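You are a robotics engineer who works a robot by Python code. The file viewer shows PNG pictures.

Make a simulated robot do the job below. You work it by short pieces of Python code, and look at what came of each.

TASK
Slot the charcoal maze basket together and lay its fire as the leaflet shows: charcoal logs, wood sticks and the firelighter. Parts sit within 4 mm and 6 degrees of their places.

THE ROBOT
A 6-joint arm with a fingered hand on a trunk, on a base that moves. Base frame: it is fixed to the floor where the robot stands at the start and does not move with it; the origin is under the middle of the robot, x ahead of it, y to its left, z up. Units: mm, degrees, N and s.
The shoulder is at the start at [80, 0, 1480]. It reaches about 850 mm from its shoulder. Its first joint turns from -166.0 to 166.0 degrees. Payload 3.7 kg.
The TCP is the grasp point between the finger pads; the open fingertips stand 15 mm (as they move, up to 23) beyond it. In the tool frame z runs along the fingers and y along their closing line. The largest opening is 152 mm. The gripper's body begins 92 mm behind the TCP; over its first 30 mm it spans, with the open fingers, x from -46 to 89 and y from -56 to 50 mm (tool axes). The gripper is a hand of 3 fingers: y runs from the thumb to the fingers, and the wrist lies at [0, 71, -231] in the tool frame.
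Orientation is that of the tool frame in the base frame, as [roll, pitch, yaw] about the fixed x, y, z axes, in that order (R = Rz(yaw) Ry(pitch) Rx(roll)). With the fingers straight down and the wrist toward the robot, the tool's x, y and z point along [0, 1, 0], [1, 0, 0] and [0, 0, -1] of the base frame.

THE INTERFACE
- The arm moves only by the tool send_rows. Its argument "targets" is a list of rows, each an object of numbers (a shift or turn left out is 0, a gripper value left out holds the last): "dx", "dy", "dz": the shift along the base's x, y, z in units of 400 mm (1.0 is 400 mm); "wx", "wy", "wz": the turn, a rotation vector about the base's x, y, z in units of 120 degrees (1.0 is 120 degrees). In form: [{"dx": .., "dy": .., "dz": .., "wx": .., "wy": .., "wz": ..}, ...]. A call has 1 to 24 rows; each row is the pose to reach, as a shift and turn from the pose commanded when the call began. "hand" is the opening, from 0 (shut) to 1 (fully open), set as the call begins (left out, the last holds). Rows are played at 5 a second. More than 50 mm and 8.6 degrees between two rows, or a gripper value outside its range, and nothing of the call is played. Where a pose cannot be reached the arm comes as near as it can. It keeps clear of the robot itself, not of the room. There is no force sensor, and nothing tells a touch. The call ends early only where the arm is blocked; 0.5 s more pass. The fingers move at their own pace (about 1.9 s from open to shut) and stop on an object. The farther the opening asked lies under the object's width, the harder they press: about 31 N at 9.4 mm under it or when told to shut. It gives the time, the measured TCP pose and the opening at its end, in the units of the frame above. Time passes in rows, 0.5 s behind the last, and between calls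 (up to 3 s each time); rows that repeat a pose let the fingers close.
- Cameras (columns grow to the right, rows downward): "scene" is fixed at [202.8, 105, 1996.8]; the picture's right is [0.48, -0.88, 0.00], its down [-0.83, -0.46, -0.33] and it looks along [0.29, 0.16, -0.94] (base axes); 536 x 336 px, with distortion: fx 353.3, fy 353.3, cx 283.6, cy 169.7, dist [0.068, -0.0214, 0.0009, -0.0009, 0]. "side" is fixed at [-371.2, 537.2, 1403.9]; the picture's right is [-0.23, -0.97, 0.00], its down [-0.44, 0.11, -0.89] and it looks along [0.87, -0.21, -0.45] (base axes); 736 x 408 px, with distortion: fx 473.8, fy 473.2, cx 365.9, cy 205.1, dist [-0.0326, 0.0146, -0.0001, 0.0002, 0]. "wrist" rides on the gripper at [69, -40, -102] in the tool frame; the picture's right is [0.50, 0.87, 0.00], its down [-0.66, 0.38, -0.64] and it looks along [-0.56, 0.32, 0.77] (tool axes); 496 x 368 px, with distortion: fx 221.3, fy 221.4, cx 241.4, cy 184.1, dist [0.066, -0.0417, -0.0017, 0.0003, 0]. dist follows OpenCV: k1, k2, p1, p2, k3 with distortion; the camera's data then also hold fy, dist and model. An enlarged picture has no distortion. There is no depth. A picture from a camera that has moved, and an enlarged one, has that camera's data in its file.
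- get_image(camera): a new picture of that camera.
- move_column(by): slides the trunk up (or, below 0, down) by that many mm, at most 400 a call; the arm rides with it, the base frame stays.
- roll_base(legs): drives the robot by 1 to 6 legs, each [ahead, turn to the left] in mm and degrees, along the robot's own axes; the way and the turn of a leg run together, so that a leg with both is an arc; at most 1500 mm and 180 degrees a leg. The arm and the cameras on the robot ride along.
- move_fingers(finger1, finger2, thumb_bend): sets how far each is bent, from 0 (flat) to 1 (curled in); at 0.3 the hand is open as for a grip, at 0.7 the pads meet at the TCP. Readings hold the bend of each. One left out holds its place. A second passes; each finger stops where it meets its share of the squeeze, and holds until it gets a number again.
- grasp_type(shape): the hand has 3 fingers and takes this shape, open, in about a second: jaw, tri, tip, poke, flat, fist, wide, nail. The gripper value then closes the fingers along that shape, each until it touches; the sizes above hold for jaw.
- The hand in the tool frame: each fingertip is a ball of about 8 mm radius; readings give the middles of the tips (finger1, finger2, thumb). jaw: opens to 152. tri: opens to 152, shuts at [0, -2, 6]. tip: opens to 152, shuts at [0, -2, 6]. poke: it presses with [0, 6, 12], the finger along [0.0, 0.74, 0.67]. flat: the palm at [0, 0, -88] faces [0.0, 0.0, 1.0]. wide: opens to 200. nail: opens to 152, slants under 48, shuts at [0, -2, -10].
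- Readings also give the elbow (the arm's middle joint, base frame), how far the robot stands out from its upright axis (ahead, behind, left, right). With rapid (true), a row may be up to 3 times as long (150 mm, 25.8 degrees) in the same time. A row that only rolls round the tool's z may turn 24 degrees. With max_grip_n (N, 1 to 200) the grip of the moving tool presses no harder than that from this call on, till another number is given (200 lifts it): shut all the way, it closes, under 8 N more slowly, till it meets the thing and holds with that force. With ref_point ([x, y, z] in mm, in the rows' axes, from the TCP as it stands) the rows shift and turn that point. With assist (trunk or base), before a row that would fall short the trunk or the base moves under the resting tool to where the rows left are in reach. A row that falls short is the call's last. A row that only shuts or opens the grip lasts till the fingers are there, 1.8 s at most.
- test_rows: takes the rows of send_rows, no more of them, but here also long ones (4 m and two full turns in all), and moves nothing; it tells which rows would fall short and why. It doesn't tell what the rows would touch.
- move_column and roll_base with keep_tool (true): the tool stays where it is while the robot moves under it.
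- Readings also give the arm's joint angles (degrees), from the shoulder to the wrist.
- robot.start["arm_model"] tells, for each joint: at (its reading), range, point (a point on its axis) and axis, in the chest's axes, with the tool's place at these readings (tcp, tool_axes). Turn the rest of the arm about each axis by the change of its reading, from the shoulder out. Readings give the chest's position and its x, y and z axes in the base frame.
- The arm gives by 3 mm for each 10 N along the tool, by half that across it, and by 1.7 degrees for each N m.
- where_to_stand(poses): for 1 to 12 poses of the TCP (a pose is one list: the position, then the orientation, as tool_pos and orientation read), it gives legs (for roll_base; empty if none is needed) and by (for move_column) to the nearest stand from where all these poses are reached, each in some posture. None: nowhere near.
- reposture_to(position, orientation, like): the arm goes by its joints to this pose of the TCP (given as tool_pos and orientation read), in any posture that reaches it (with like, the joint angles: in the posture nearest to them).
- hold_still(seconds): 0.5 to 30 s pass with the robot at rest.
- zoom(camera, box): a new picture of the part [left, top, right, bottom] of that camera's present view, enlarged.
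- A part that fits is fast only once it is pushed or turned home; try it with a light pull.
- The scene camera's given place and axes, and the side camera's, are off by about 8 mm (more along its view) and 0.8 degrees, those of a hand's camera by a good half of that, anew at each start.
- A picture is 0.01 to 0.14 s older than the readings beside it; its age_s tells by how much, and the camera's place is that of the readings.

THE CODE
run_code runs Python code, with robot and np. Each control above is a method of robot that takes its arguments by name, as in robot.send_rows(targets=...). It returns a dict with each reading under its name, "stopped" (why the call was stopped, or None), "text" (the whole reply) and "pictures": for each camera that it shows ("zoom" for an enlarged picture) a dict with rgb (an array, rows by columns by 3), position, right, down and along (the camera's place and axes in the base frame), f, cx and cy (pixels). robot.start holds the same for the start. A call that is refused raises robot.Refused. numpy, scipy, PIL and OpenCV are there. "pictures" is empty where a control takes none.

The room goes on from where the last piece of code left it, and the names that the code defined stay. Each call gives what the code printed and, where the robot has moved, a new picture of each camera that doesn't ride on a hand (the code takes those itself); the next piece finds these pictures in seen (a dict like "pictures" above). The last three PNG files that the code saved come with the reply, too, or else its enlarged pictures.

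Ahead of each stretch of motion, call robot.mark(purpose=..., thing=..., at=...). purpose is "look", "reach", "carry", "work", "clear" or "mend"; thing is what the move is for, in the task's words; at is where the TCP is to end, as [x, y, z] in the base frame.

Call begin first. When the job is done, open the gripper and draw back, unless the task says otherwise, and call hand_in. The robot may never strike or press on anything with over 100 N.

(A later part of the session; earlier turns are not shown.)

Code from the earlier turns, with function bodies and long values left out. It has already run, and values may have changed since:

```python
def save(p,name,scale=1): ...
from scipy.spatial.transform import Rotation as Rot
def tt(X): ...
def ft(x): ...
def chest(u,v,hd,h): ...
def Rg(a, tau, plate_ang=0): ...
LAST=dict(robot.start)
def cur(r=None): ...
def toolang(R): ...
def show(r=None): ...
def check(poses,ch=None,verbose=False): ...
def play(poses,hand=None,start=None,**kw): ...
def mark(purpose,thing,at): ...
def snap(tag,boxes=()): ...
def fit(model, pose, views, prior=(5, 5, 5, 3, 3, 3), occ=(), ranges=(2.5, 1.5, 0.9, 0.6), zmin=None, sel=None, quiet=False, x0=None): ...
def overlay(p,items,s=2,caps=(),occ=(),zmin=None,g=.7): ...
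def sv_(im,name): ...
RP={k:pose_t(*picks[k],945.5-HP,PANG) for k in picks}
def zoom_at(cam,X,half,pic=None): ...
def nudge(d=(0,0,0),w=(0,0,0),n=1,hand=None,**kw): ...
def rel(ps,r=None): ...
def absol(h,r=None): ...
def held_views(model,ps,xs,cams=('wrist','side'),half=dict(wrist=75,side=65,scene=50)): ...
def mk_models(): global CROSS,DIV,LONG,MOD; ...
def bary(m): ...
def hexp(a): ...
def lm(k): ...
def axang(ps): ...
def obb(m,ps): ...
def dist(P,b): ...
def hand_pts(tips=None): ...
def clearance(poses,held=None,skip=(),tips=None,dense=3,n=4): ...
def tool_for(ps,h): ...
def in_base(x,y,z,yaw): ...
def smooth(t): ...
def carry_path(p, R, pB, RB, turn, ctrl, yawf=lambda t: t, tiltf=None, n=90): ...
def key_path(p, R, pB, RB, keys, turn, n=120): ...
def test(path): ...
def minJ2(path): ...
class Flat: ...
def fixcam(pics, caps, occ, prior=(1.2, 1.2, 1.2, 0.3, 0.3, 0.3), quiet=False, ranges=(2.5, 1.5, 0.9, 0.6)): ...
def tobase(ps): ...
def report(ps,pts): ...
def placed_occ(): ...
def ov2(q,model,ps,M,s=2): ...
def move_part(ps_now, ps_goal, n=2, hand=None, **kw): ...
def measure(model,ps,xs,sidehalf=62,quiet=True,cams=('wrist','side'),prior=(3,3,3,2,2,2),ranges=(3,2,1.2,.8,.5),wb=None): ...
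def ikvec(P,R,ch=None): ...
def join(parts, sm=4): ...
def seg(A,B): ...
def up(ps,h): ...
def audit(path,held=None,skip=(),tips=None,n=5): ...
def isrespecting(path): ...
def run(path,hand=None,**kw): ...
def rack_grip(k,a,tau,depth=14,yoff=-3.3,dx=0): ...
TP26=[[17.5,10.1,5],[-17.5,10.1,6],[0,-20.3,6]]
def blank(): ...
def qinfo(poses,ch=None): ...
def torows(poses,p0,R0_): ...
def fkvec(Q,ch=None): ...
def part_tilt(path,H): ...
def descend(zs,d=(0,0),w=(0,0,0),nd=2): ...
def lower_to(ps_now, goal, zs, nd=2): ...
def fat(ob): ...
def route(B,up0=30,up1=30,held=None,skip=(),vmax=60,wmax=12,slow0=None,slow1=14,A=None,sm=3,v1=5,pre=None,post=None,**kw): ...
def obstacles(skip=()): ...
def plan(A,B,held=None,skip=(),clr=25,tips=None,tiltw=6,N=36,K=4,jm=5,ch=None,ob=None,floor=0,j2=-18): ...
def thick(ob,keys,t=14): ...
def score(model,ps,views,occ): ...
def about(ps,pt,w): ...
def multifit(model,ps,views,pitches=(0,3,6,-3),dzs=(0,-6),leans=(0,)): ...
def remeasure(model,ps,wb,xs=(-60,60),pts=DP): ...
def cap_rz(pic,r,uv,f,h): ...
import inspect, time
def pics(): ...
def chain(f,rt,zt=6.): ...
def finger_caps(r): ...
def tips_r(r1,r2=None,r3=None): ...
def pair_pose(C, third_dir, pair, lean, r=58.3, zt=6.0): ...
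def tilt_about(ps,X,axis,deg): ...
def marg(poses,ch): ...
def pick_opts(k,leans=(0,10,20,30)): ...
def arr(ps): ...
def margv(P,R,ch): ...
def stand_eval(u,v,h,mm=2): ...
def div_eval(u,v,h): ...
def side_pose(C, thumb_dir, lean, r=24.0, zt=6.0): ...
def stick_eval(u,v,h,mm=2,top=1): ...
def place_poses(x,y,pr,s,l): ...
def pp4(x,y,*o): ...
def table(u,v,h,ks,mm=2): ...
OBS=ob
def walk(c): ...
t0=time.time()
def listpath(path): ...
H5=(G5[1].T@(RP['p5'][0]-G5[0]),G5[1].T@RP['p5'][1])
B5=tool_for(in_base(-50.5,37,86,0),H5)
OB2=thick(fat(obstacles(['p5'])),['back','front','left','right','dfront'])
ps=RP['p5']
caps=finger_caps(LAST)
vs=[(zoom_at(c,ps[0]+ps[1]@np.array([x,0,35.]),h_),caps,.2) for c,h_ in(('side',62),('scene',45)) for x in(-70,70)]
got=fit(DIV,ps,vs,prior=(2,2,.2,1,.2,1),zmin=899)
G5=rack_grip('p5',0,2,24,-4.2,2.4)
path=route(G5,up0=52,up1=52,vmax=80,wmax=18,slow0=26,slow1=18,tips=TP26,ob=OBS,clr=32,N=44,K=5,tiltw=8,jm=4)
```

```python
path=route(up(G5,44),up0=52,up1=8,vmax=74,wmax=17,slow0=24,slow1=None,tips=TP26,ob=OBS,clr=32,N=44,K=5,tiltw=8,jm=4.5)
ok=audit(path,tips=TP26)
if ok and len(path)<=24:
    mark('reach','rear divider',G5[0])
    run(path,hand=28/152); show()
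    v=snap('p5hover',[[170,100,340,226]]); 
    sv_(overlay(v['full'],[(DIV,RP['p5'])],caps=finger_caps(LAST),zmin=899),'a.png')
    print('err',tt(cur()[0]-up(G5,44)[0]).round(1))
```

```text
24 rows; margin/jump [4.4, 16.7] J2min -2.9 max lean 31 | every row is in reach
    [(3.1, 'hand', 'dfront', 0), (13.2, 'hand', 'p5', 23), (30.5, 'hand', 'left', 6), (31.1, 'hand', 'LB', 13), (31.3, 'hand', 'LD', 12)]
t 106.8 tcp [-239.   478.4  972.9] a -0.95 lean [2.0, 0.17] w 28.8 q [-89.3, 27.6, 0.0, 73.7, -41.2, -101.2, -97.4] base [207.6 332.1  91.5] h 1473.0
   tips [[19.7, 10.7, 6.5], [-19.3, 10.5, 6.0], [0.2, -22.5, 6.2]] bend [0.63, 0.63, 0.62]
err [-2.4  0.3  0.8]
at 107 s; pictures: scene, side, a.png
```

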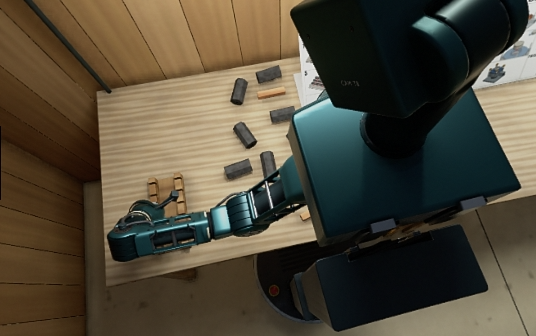

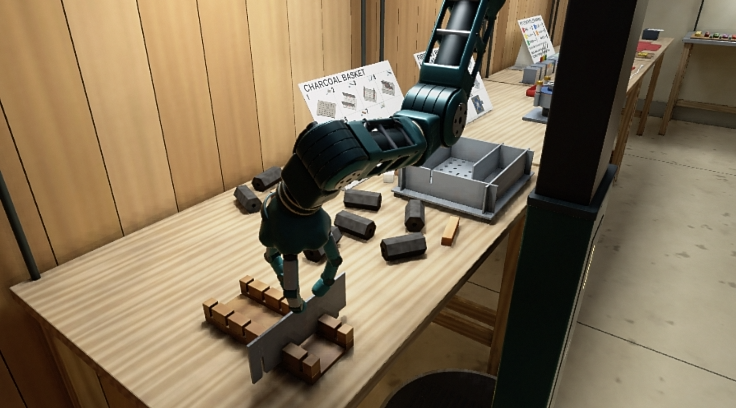

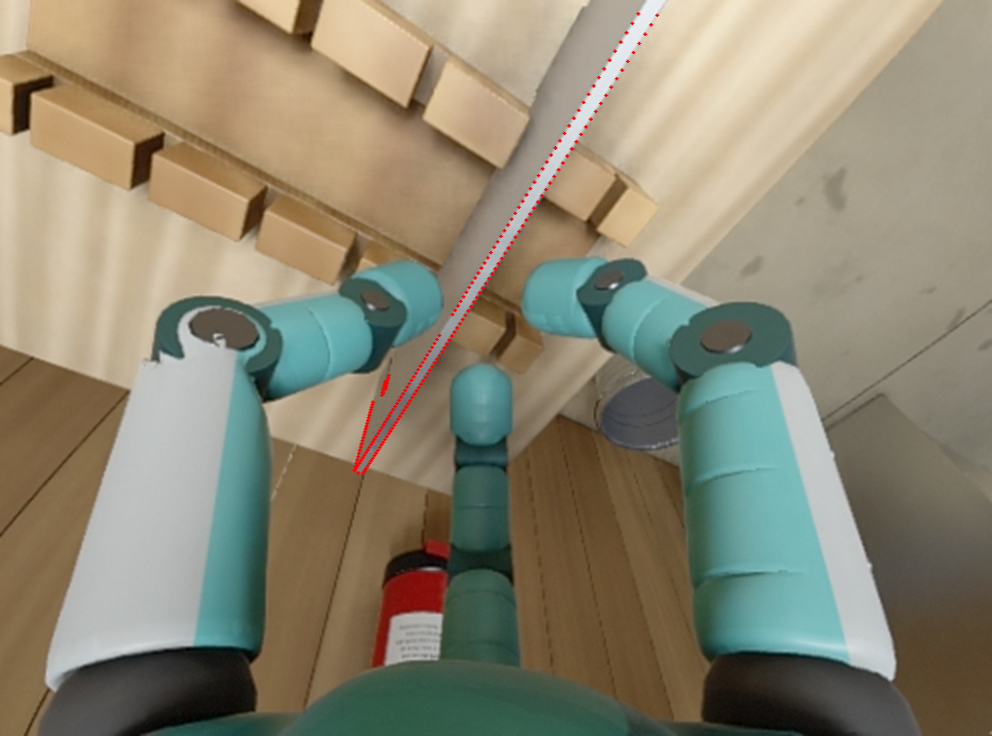

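```python
p,R=cur(); G5=rack_grip('p5',0,2,24,-3.6,2.4)
play([(np.r_[G5[0][:2],G5[0][2]+z],G5[1]) for z in(30,13,3,0)]); show(); print('err',tt(cur()[0]-G5[0]).round(1))
nudge(hand=0); show()
HELD=rel(RP['p5']); print(HELD[0].round(1))
v,vs=held_views(DIV,RP['p5'],(-70,70),cams=('side','scene'))
got=fit(DIV,RP['p5'],vs,prior=(2,2,2,2,1,2),zmin=899); print(rel(got)[0].round(1))
```

```text
t 107.8 tcp [-235.4  479.6  928.6] a -1.05 lean [2.0, 0.06] w 28.8 q [-89.1, 27.3, 0.0, 64.4, -40.2, -93.8, -91.2] base [206.9 332.2  91.5] h 1472.2
   tips [[19.7, 10.7, 6.5], [-19.3, 10.5, 6.0], [0.2, -22.5, 6.2]] bend [0.63, 0.63, 0.62]
err [1.2 0.9 0.5]
t 109.8 tcp [-235.1  479.5  926.5] a -1.05 lean [2.0, 0.06] w 5.1 q [-89.1, 27.2, 0.0, 64.4, -40.2, -93.8, -91.1] base [206.1 333.4  91.5] h 1472.7
   tips [[4.6, 3.0, 4.9], [-5.2, 3.3, 5.4], [0.3, -11.1, 5.3]] bend [0.71, 0.71, 0.67]
[-5.4 -3.1 49.7]
fit d [-0.11  0.38 -0.37 -1.35  0.14  0.03] sd [1.06 1.11 1.08 0.34 0.18 0.15] n/mad [(129, 0.05), (121, 0.04)]
[-5.5 -3.5 50.1]
at 110 s; pictures: scene, side, 438_zoom.png, 439_zoom.png, 440_zoom.png
```

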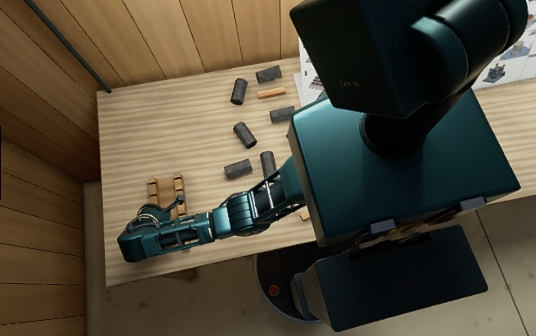

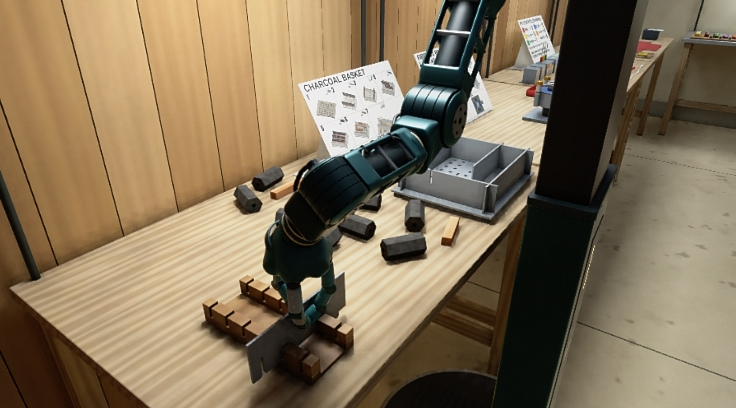

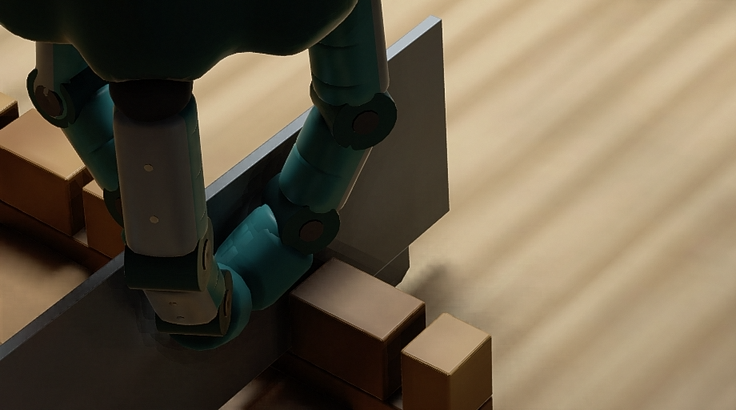

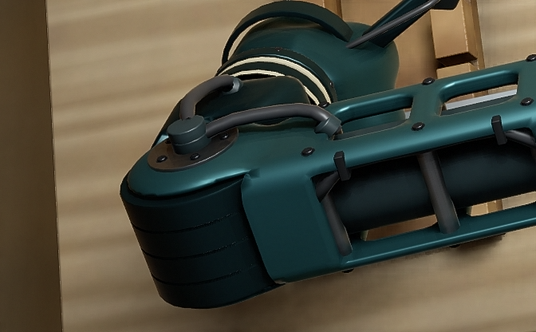

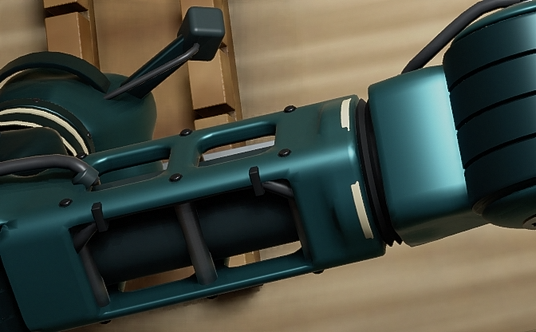

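```python
HELD=rel(got); P5=RP.pop('p5'); goal=in_base(-50.5,37,0,0)
B5=tool_for(up(goal,86),HELD)
mark('carry','rear divider',tool_for(goal,HELD)[0])
descend([6,18,34,48,54]); show()
v,vs=held_views(DIV,absol(HELD),(-70,70),cams=('side','wrist'))
got=multifit(DIV,absol(HELD),vs,pitches=(0,3,-3),dzs=(0,-6)); print(rel(got)[0].round(1),HELD[0].round(1),np.degrees(Rot.from_matrix(rel(got)[1]@HELD[1].T).as_rotvec()).round(2))
sv_(np.hstack([overlay(vs[0][0],[(DIV,got)],s=1,caps=vs[0][1]),overlay(vs[1][0],[(DIV,got)],s=1,caps=vs[0][1])]),'a.png')
```

```text
t 112.0 tcp [-235.6  479.1  982.8] a -1.05 lean [2.0, 0.06] w 5.0 q [-89.2, 27.2, 0.0, 76.6, -41.4, -103.1, -99.1] base [205.9 333.6  91.5] h 1472.7
   tips [[4.6, 3.0, 4.9], [-5.2, 3.3, 5.4], [0.3, -11.1, 5.3]] bend [0.71, 0.71, 0.68]
score (np.float64(0.9353932584269663), 712)
[-5.1 -3.6 49.7] [-5.5 -3.5 50.1] [0.53 0.31 0.15]
at 112 s; pictures: scene, side, a.png
```

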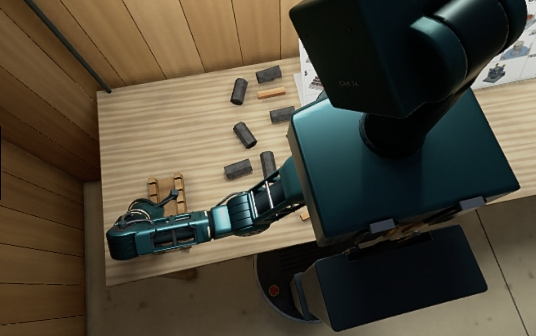

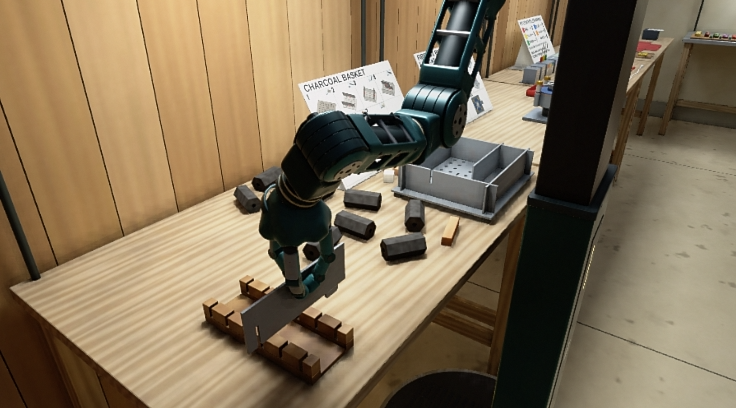

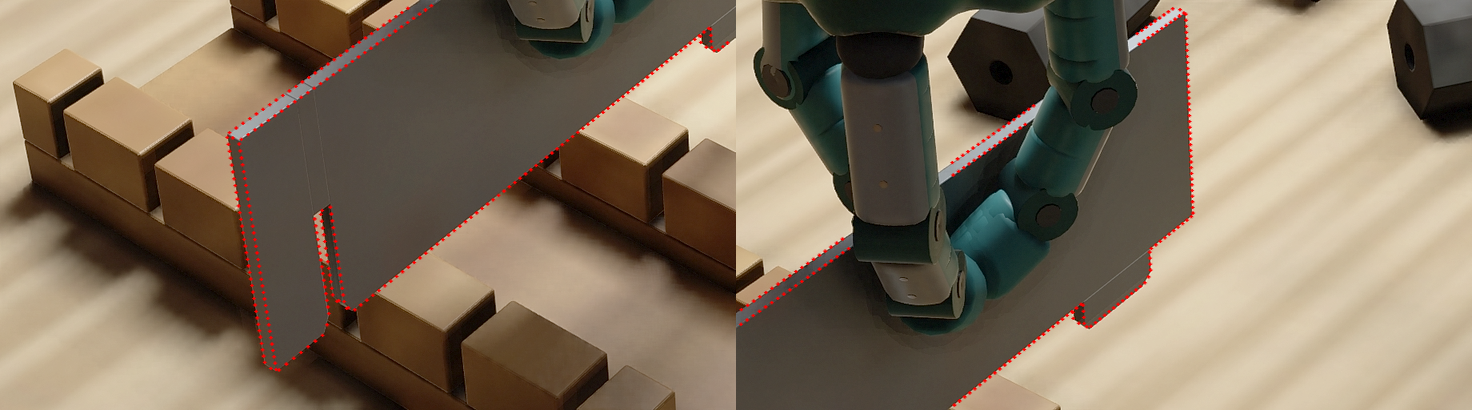

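```python
HELD=rel(got); B5=tool_for(up(goal,88),HELD)
OB2=thick(fat(obstacles()),['back','front','left','right','dfront'])
for tw,jm in((14,4),(20,3.5)):
    path=route(B5,up0=2,up1=10,held=(DIV,HELD),vmax=56,wmax=15,slow0=None,slow1=None,tips=LAST['fingertips'],ob=OB2,clr=32,N=48,K=6,tiltw=tw,jm=jm,floor=8)
    print(part_tilt(path,HELD)); audit(path,held=(DIV,HELD)); listpath(path); globals()['path%d'%tw]=path
blank()
```

```text
[1, 1, 1, 1, 1, 2, 5, 8, 10, 12, 12, 11, 8, 5, 1, 1, 1, 1, 1, 1, 1, 1, 0, 0]
24 rows; margin/jump [2.3, 19.1] J2min -11.4 max lean 11 | every row is in reach
    [(18.2, 'part', 'left', 23), (28.6, 'part', 'rack', 0), (34.5, 'part', 'back', 21), (37.8, 'part', 'LB', 10), (40.0, 'part', 'table', 7)]
[-232.  497.  986.] -5 2 [ -87.   27.   77.  -41. -104.  -99.]
[-223.  533.  990.] -12 2 [ -82.   28.   77.  -41. -106.  -97.]
[-207.  585.  993.] -23 2 [ -75.   29.   76.  -41. -108.  -94.]
[-182.  649.  993.] -38 1 [ -66.   31.   71.  -41. -110.  -88.]
[-154.  710.  983.] -55 1 [ -57.   36.   61.  -39. -111.  -77.]
[-135.  748.  970.] -73 2 [ -50.   41.   48.  -32. -111.  -62.]
[-124.  771.  963.] -92 5 [ -45.   46.   39.  -24. -111.  -46.]
[-119.  789.  962.] -110 7 [ -41.   48.   34.  -15. -111.  -29.]
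[-115.  806.  965.] -129 10 [ -38.   50.   32.   -6. -111.  -13.]
[-109.  821.  970.] -147 11 [ -35.   50.   32.    3. -111.    4.]
[-102.  833.  977.] -166 11 [ -33.   49.   36.   12. -111.   21.]
[-92. 839. 985.] 176 11 [ -30.   47.   42.   21. -111.   38.]
[-77. 838. 994.] 157 8 [ -27.   42.   52.   30. -111.   57.]
[ -52.  826. 1004.] 139 5 [ -24.   36.   67.   37. -111.   76.]
[ -11.  799. 1013.] 120 3 [ -18.   26.   85.   43. -111.   95.]
[  46.  760. 1021.] 104 3 [ -11.   15.  104.   45. -111.  108.]
[ 104.  724. 1027.] 89 3 [  -2.    5.  119.   45. -110.  116.]
[ 163.  688. 1034.] 74 3 [   9.   -3.  131.   44. -111.  120.]
[ 224.  655. 1041.] 58 3 [  23.   -9.  139.   43. -111.  122.]
[ 284.  625. 1046.] 39 3 [  40.  -11.  142.   43. -111.  124.]
[ 342.  600. 1044.] 21 3 [  56.  -11.  141.   42. -110.  125.]
[ 386.  577. 1037.] 9 2 [  66.   -9.  138.   41. -108.  126.]
[ 413.  561. 1029.] 2 2 [  72.   -8.  135.   40. -106.  126.]
[ 419.  556. 1018.] 0 2 [  73.   -9.  133.   39. -103.  124.]
[1, 1, 1, 1, 1, 2, 6, 8, 10, 10, 9, 6, 3, 1, 1, 0, 0, 1, 1, 0, 0, 0, 0, 0]
24 rows; margin/jump [2.2, 21.8] J2min -10.5 max lean 10 | every row is in reach
    [(18.2, 'part', 'left', 23), (28.3, 'part', 'rack', 0), (34.2, 'part', 'back', 21), (39.2, 'part', 'LD', 12), (39.2, 'part', 'table', 7)]
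[-235.  497.  986.] -6 2 [ -87.   28.   76.  -41. -104.  -98.]
[-231.  533.  989.] -14 2 [ -82.   30.   74.  -41. -106.  -94.]
[-220.  586.  992.] -26 2 [ -75.   32.   70.  -41. -109.  -89.]
[-198.  650.  991.] -42 3 [ -66.   36.   62.  -40. -110.  -82.]
[-168.  707.  984.] -59 3 [ -57.   41.   51.  -37. -111.  -71.]
[-147.  742.  973.] -77 2 [ -51.   45.   42.  -30. -112.  -56.]
[-134.  765.  965.] -95 5 [ -46.   47.   36.  -22. -112.  -40.]
[-126.  782.  961.] -114 8 [ -42.   48.   33.  -12. -112.  -25.]
[-118.  798.  962.] -132 9 [ -38.   49.   32.   -3. -112.   -9.]
[-108.  811.  966.] -150 10 [ -35.   50.   32.    6. -112.    6.]
[-98. 823. 974.] -169 9 [ -32.   50.   34.   16. -112.   23.]
[-85. 832. 985.] 173 6 [ -28.   48.   38.   25. -112.   40.]
[-70. 838. 997.] 155 4 [ -25.   45.   46.   33. -112.   58.]
[ -45.  834. 1009.] 136 2 [ -21.   39.   60.   40. -111.   77.]
[  -1.  810. 1016.] 118 1 [ -16.   28.   82.   44. -111.   96.]
[  55.  770. 1022.] 102 2 [ -10.   16.  103.   44. -111.  109.]
[ 110.  730. 1031.] 88 2 [  -2.    6.  119.   44. -111.  117.]
[ 166.  691. 1042.] 72 3 [   8.   -2.  132.   43. -111.  123.]
[ 224.  655. 1051.] 54 3 [  23.   -8.  140.   42. -112.  127.]
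[ 284.  627. 1052.] 36 2 [  40.  -10.  143.   42. -111.  128.]
[ 344.  601. 1044.] 19 2 [  55.  -10.  141.   41. -109.  128.]
[ 387.  578. 1036.] 8 2 [  65.   -9.  137.   40. -107.  127.]
[ 413.  561. 1029.] 2 2 [  72.   -8.  135.   39. -106.  126.]
[ 419.  556. 1018.] 0 2 [  73.   -9.  133.   39. -103.  124.]
at 112 s; pictures: scene, side, a.png
```

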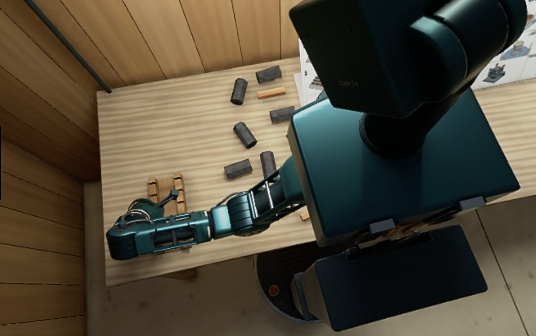

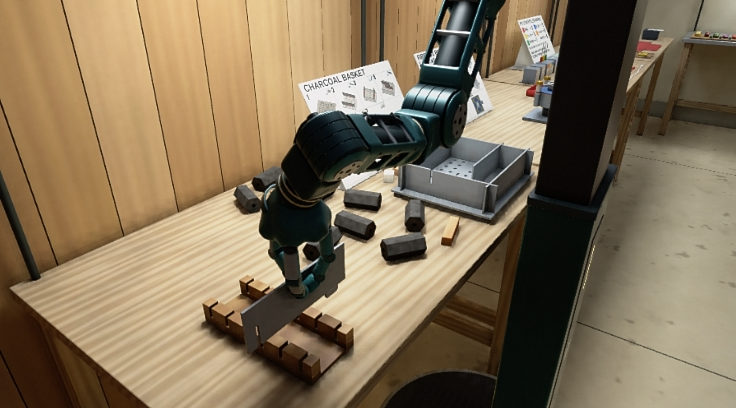

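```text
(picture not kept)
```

```python
run(path14); show()
v=snap('d5a'); ps=absol(HELD)
sv_(overlay(v['full'],[(DIV,ps)],caps=finger_caps(LAST)),'a.png')
```

```text
t 117.2 tcp [ 420.1  555.7 1020.2] a -0.05 lean [1.3, 0.5] w 4.8 q [73.3, -8.4, 0.0, 133.1, 39.2, -104.5, 124.8] base [207.3 333.2  91.5] h 1472.5
   tips [[4.7, 2.8, 3.9], [-5.2, 3.3, 5.4], [0.3, -11.1, 5.3]] bend [0.71, 0.71, 0.68]
at 117 s; pictures: scene, side, a.png
```

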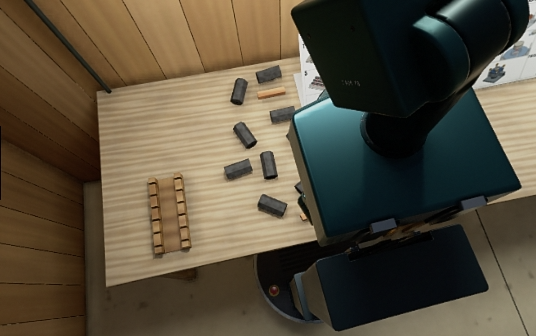

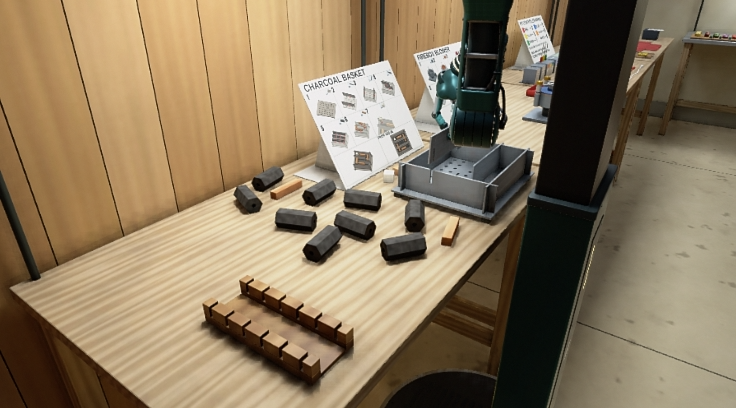

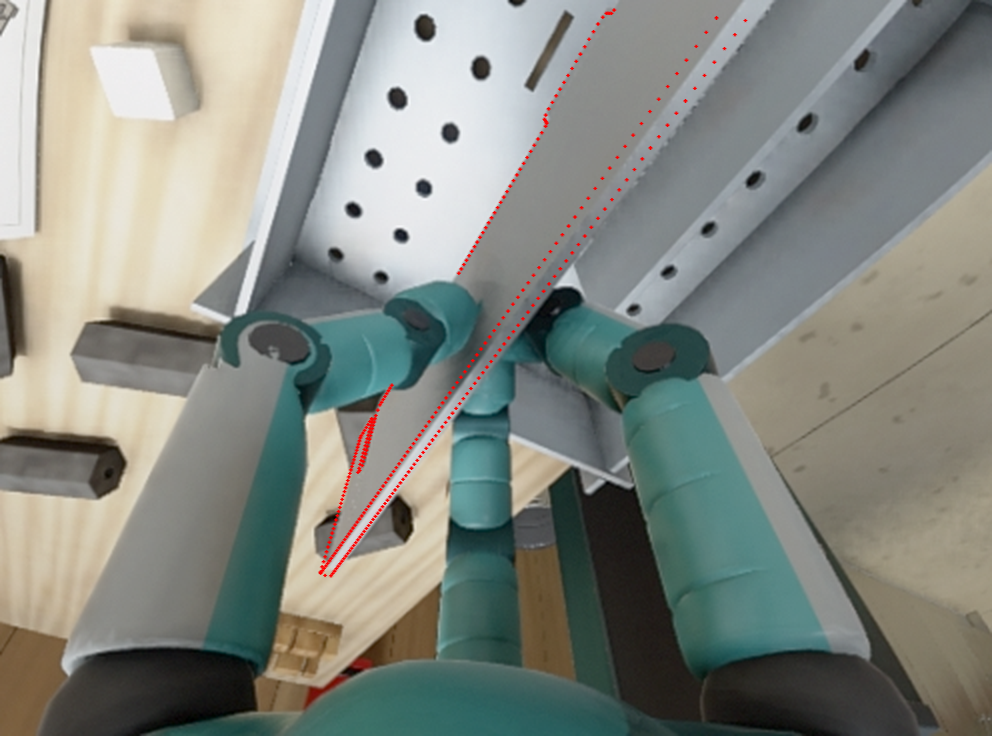

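```python
WB5=[[170,0,340,126],[280,0,450,126],[120,170,290,296],[130,60,300,186],[290,60,460,186]]
ps,M=remeasure(DIV,absol(HELD),WB5,xs=(-80,60))
sv_(np.vstack([np.hstack([ov2(M['wz'][i],DIV,ps,M,1) for i in(0,1,2)])]),'a.png'); sv_(np.hstack([ov2(q,DIV,ps,M,1) for q in M['sz']]),'b.png')
print(M['corr'][1], np.degrees(Rot.from_matrix(rel(ps)[1]@HELD[1].T).as_rotvec()).round(2))
```

```text
score 0.9
in base: o [-48.73  37.73  88.94] yaw -0.20 pitch -0.46 lean 1.59 | pts [[21.68, 37.77, 78.39], [-134.73, 38.03, 89.63], [-134.46, 37.06, 124.61]]
   in hand [-3.7 -5.2 51.2]
[ 0.64  2.97 -0.  ] [ 1.77 -0.01  0.33]
at 117 s; pictures: a.png, b.png
```

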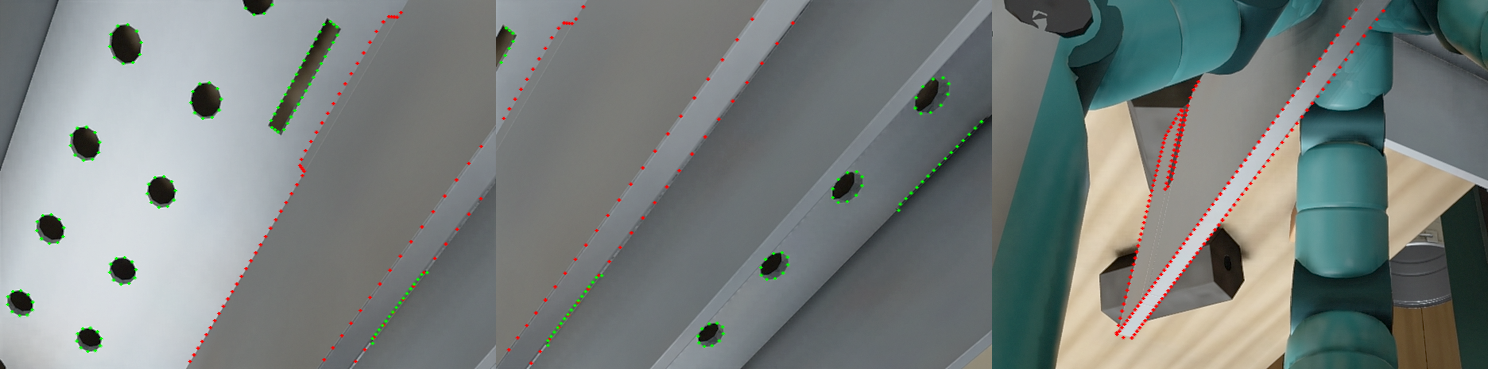

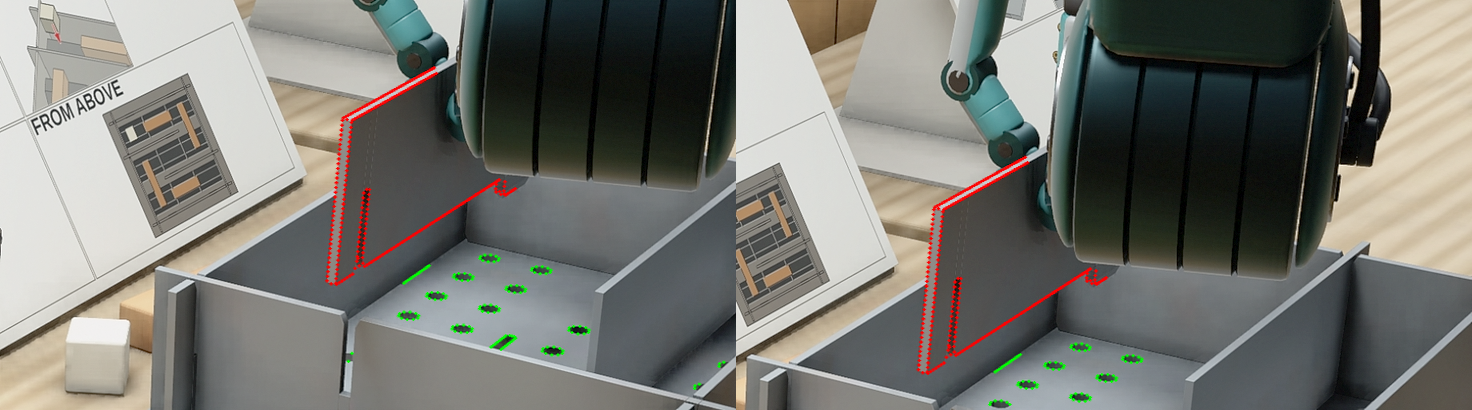

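```python
goal=in_base(-50.5,36.8,0,0.15)
lower_to(ps,goal,[85,78,71,62,50,41,38],nd=2); show()
ps,M=remeasure(DIV,up(goal,38),WB5,xs=(-80,60))
sv_(np.vstack([np.hstack([ov2(M['wz'][i],DIV,ps,M,1) for i in(0,1,2)])]),'a.png'); sv_(np.hstack([ov2(q,DIV,ps,M,1) for q in M['sz']]),'b.png')
```

```text
t 118.9 tcp [416.6 556.3 965.6] a 0.55 lean [2.11, -0.88] w 4.8 q [70.8, -12.2, 0.0, 124.3, 35.7, -93.8, 117.7] base [207.5 333.1  91.5] h 1472.5
   tips [[4.7, 2.8, 3.9], [-5.2, 3.3, 5.4], [0.3, -11.1, 5.3]] bend [0.71, 0.71, 0.68]
score (np.float64(0.9350785340314136), 955)
in base: o [-51.04  38.54  34.55] yaw 0.44 pitch 0.40 lean 0.26 | pts [[19.52, 39.12, 25.05], [-137.04, 37.88, 33.95], [-137.28, 37.72, 68.95]]
   in hand [-3.2 -6.7 50.8]
at 119 s; pictures: scene, side, a.png, b.png
```

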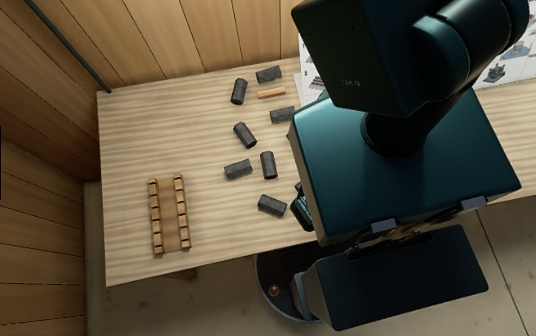

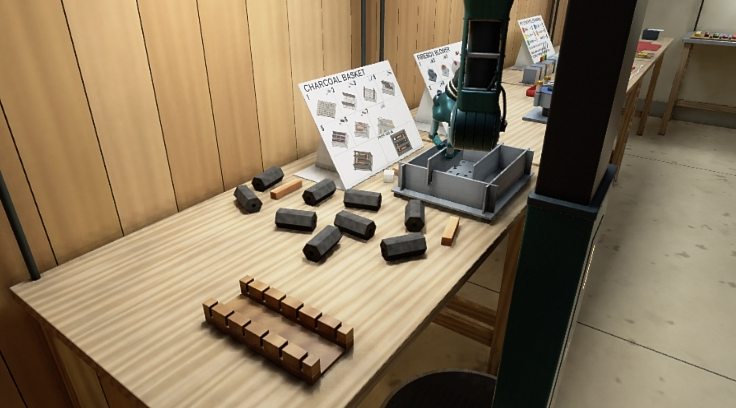

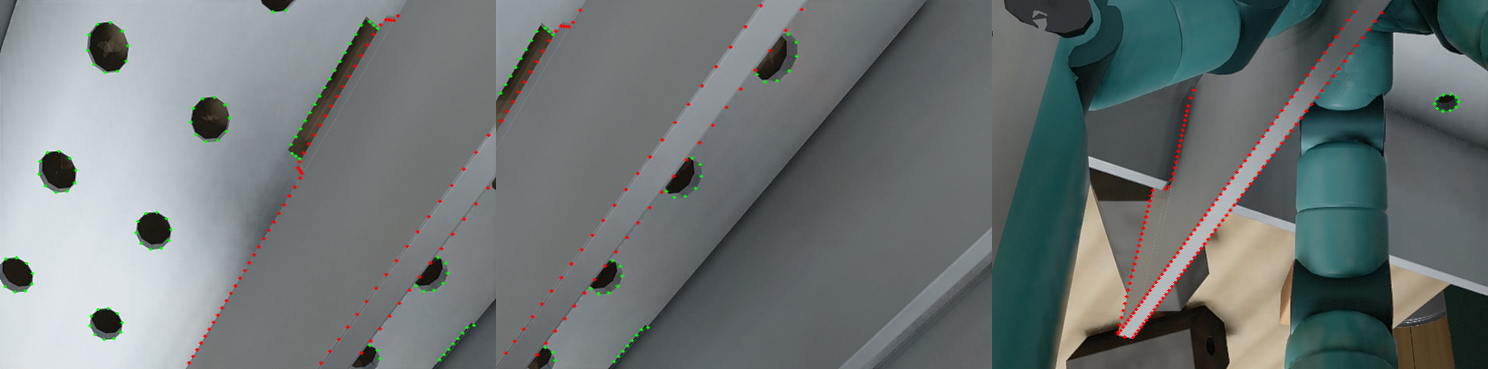

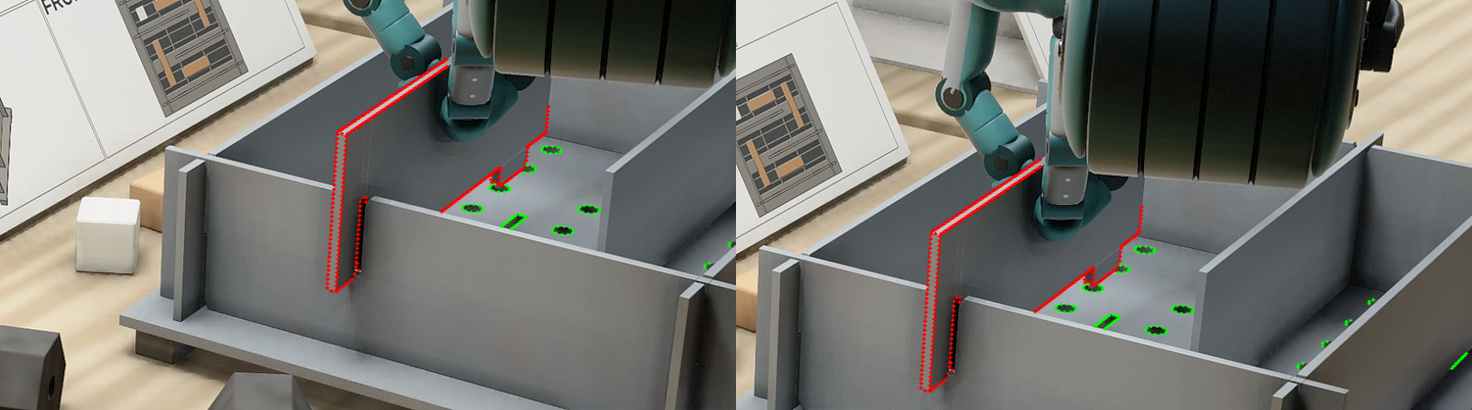

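```python
lower_to(ps,goal,[34.5,32,26,19,14],nd=1); show()
WB5=[[170,0,340,126],[280,0,450,126],[120,170,290,296],[130,60,300,186],[290,60,460,186]]
ps,M=remeasure(DIV,up(goal,14),WB5,xs=(-80,60))
sv_(np.vstack([np.hstack([ov2(M['wz'][i],DIV,ps,M,1) for i in(0,1,2)])]),'a.png'); sv_(np.hstack([ov2(q,DIV,ps,M,1) for q in M['sz']]),'b.png')
```

```text
t 120.4 tcp [416.6 554.9 945.6] a 0.35 lean [1.71, -1.09] w 4.8 q [71.2, -12.8, 0.0, 120.3, 35.5, -90.5, 115.1] base [207.3 333.   91.5] h 1472.5
   tips [[4.7, 2.8, 3.9], [-5.2, 3.3, 5.4], [0.3, -11.1, 5.3]] bend [0.71, 0.71, 0.68]
score 0.95
in base: o [-50.55  36.25  13.82] yaw 0.22 pitch 0.12 lean 0.06 | pts [[19.97, 36.53, 3.97], [-136.55, 35.93, 13.65], [-136.62, 35.9, 48.65]]
   in hand [-2.4 -5.9 51.6]
at 120 s; pictures: scene, side, a.png, b.png
```

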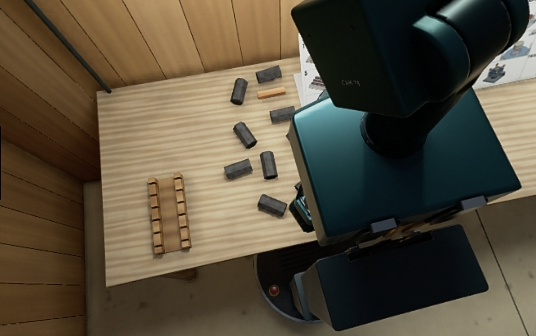

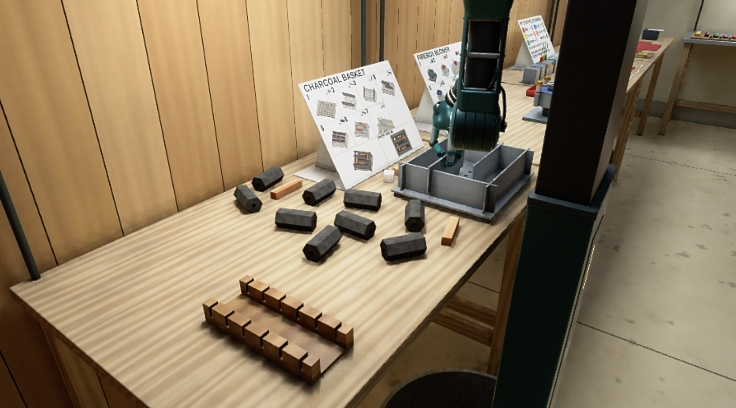

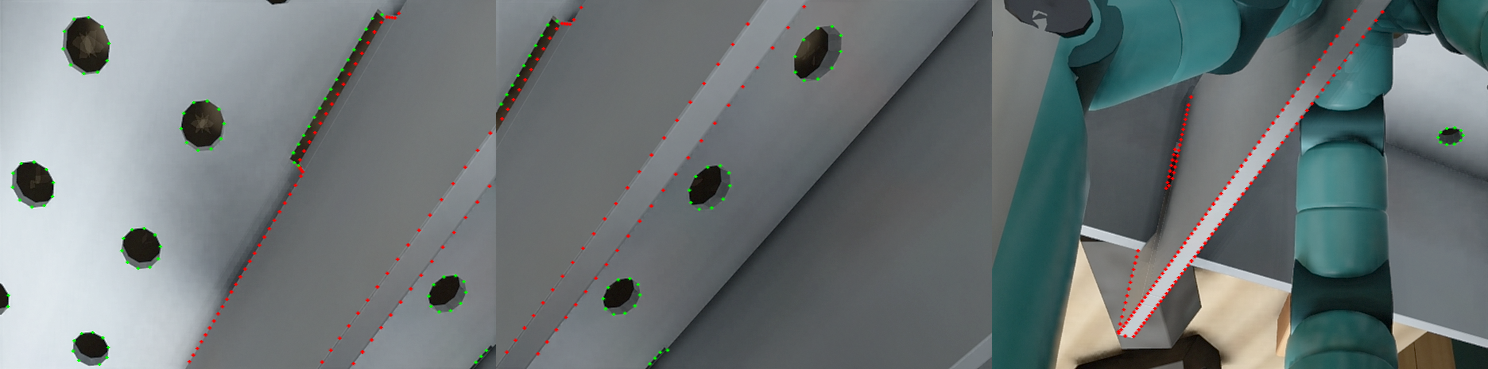

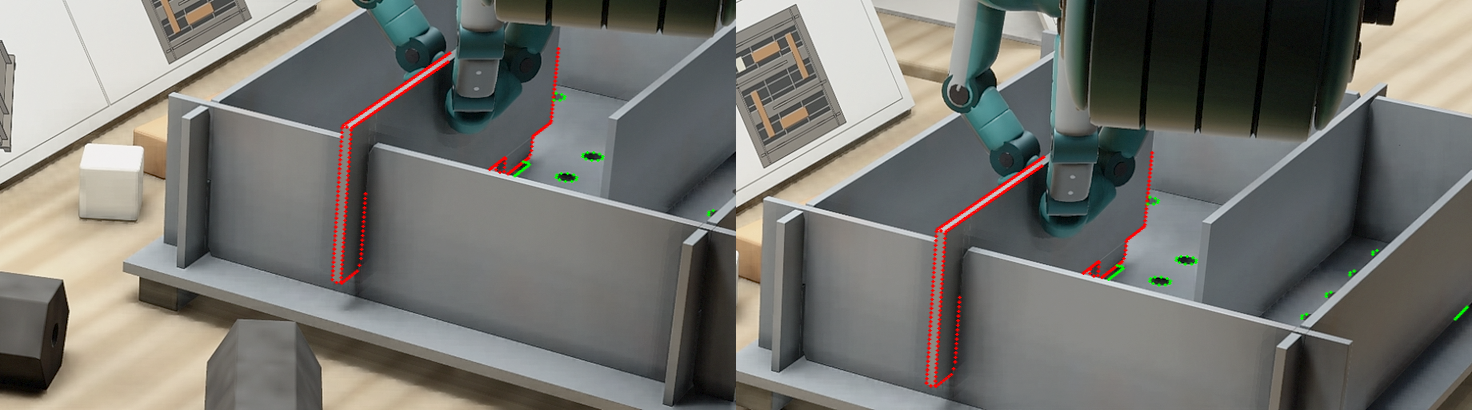

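```python
descend([-2.5,-5,-7],d=(0,0.45),nd=1); show()
ps,M=remeasure(DIV,up(goal,7),WB5,xs=(-80,60))
sv_(np.vstack([np.hstack([ov2(M['wz'][i],DIV,ps,M,1) for i in(0,1,2)])]),'a.png'); sv_(np.hstack([ov2(q,DIV,ps,M,1) for q in M['sz']]),'b.png'); save(M['wz'][0],'c.png',2)
```

```text
t 121.3 tcp [418.4 556.1 938.8] a 0.25 lean [1.7, -1.19] w 4.8 q [71.2, -12.7, 0.0, 119.0, 35.5, -89.5, 114.4] base [207.2 333.1  91.5] h 1472.5
   tips [[4.7, 2.8, 3.9], [-5.2, 3.3, 5.4], [0.3, -11.1, 5.3]] bend [0.71, 0.71, 0.68]
score 0.96
in base: o [-50.27  36.82   8.3 ] yaw 0.22 pitch -0.46 lean 0.13 | pts [[20.15, 37.11, -2.27], [-136.27, 36.48, 8.99], [-135.99, 36.4, 43.99]]
   in hand [-3.9 -5.4 50.3]
at 121 s; pictures: scene, side, a.png, b.png, c.png
```

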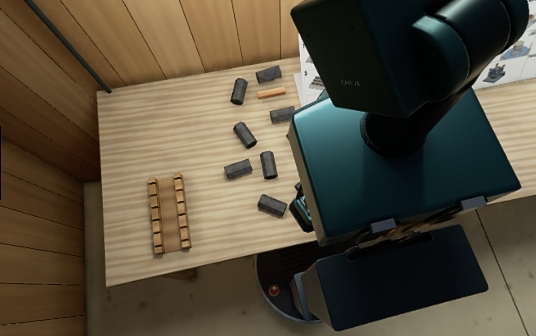

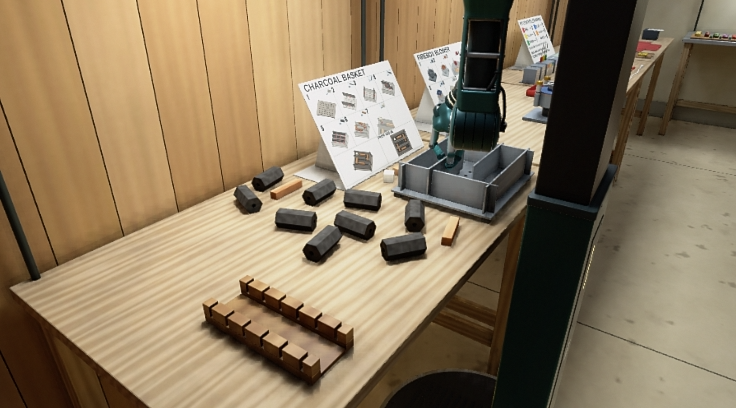

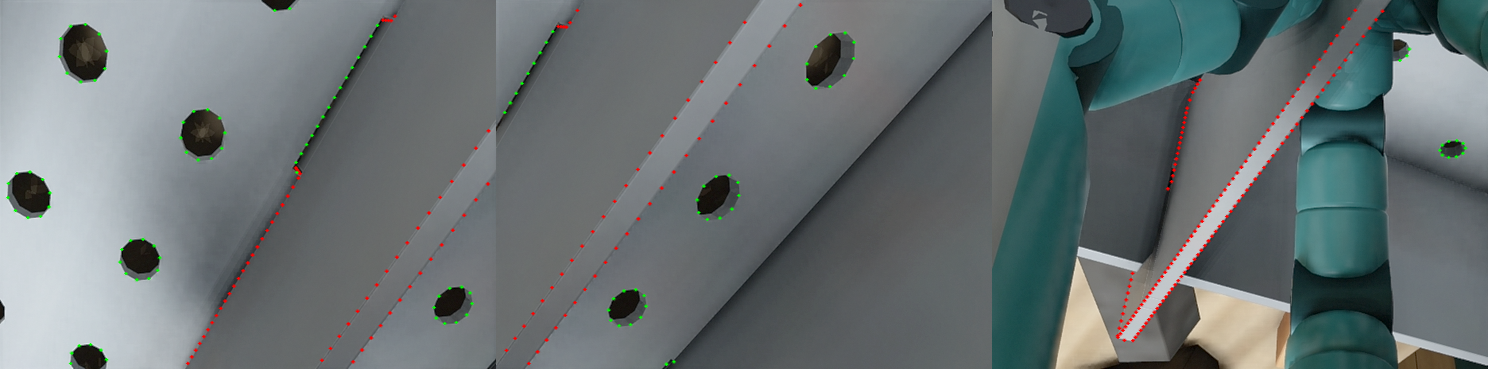

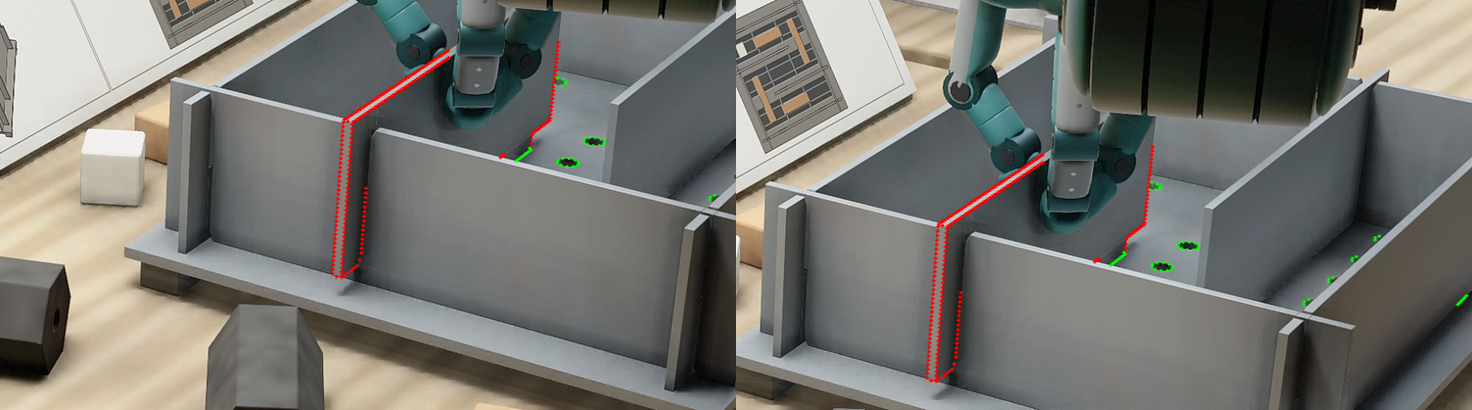

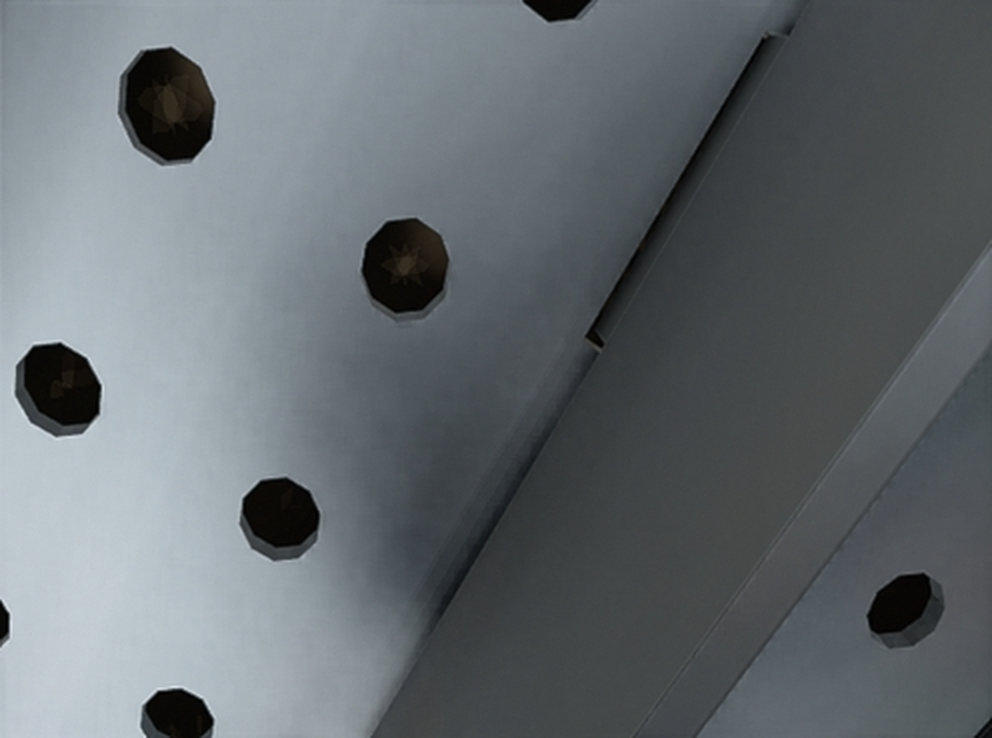

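```python
descend([-3.5,-7,-9.3],d=(-0.1,0),nd=1); show()
ps,M=remeasure(DIV,up(goal,0),WB5,xs=(-80,60))
sv_(np.hstack([ov2(q,DIV,ps,M,1) for q in M['sz']]),'b.png'); save(M['sz'][0],'c.png',2)
```

```text
t 122.2 tcp [418.7 554.8 930.5] a 0.35 lean [1.71, -0.99] w 4.9 q [71.1, -12.9, 0.0, 117.3, 35.5, -87.8, 113.4] base [206.7 332.2  91.5] h 1473.1
   tips [[4.7, 2.8, 3.9], [-5.2, 3.3, 5.4], [0.3, -11.1, 5.3]] bend [0.71, 0.71, 0.68]
score 0.99
in base: o [-50.5   37.07   0.13] yaw 0.21 pitch 0.00 lean 0.20 | pts [[20.0, 37.36, -9.86], [-136.5, 36.76, 0.13], [-136.5, 36.64, 35.13]]
   in hand [-4.4 -6.7 50.1]
at 122 s; pictures: scene, side, b.png, c.png
```

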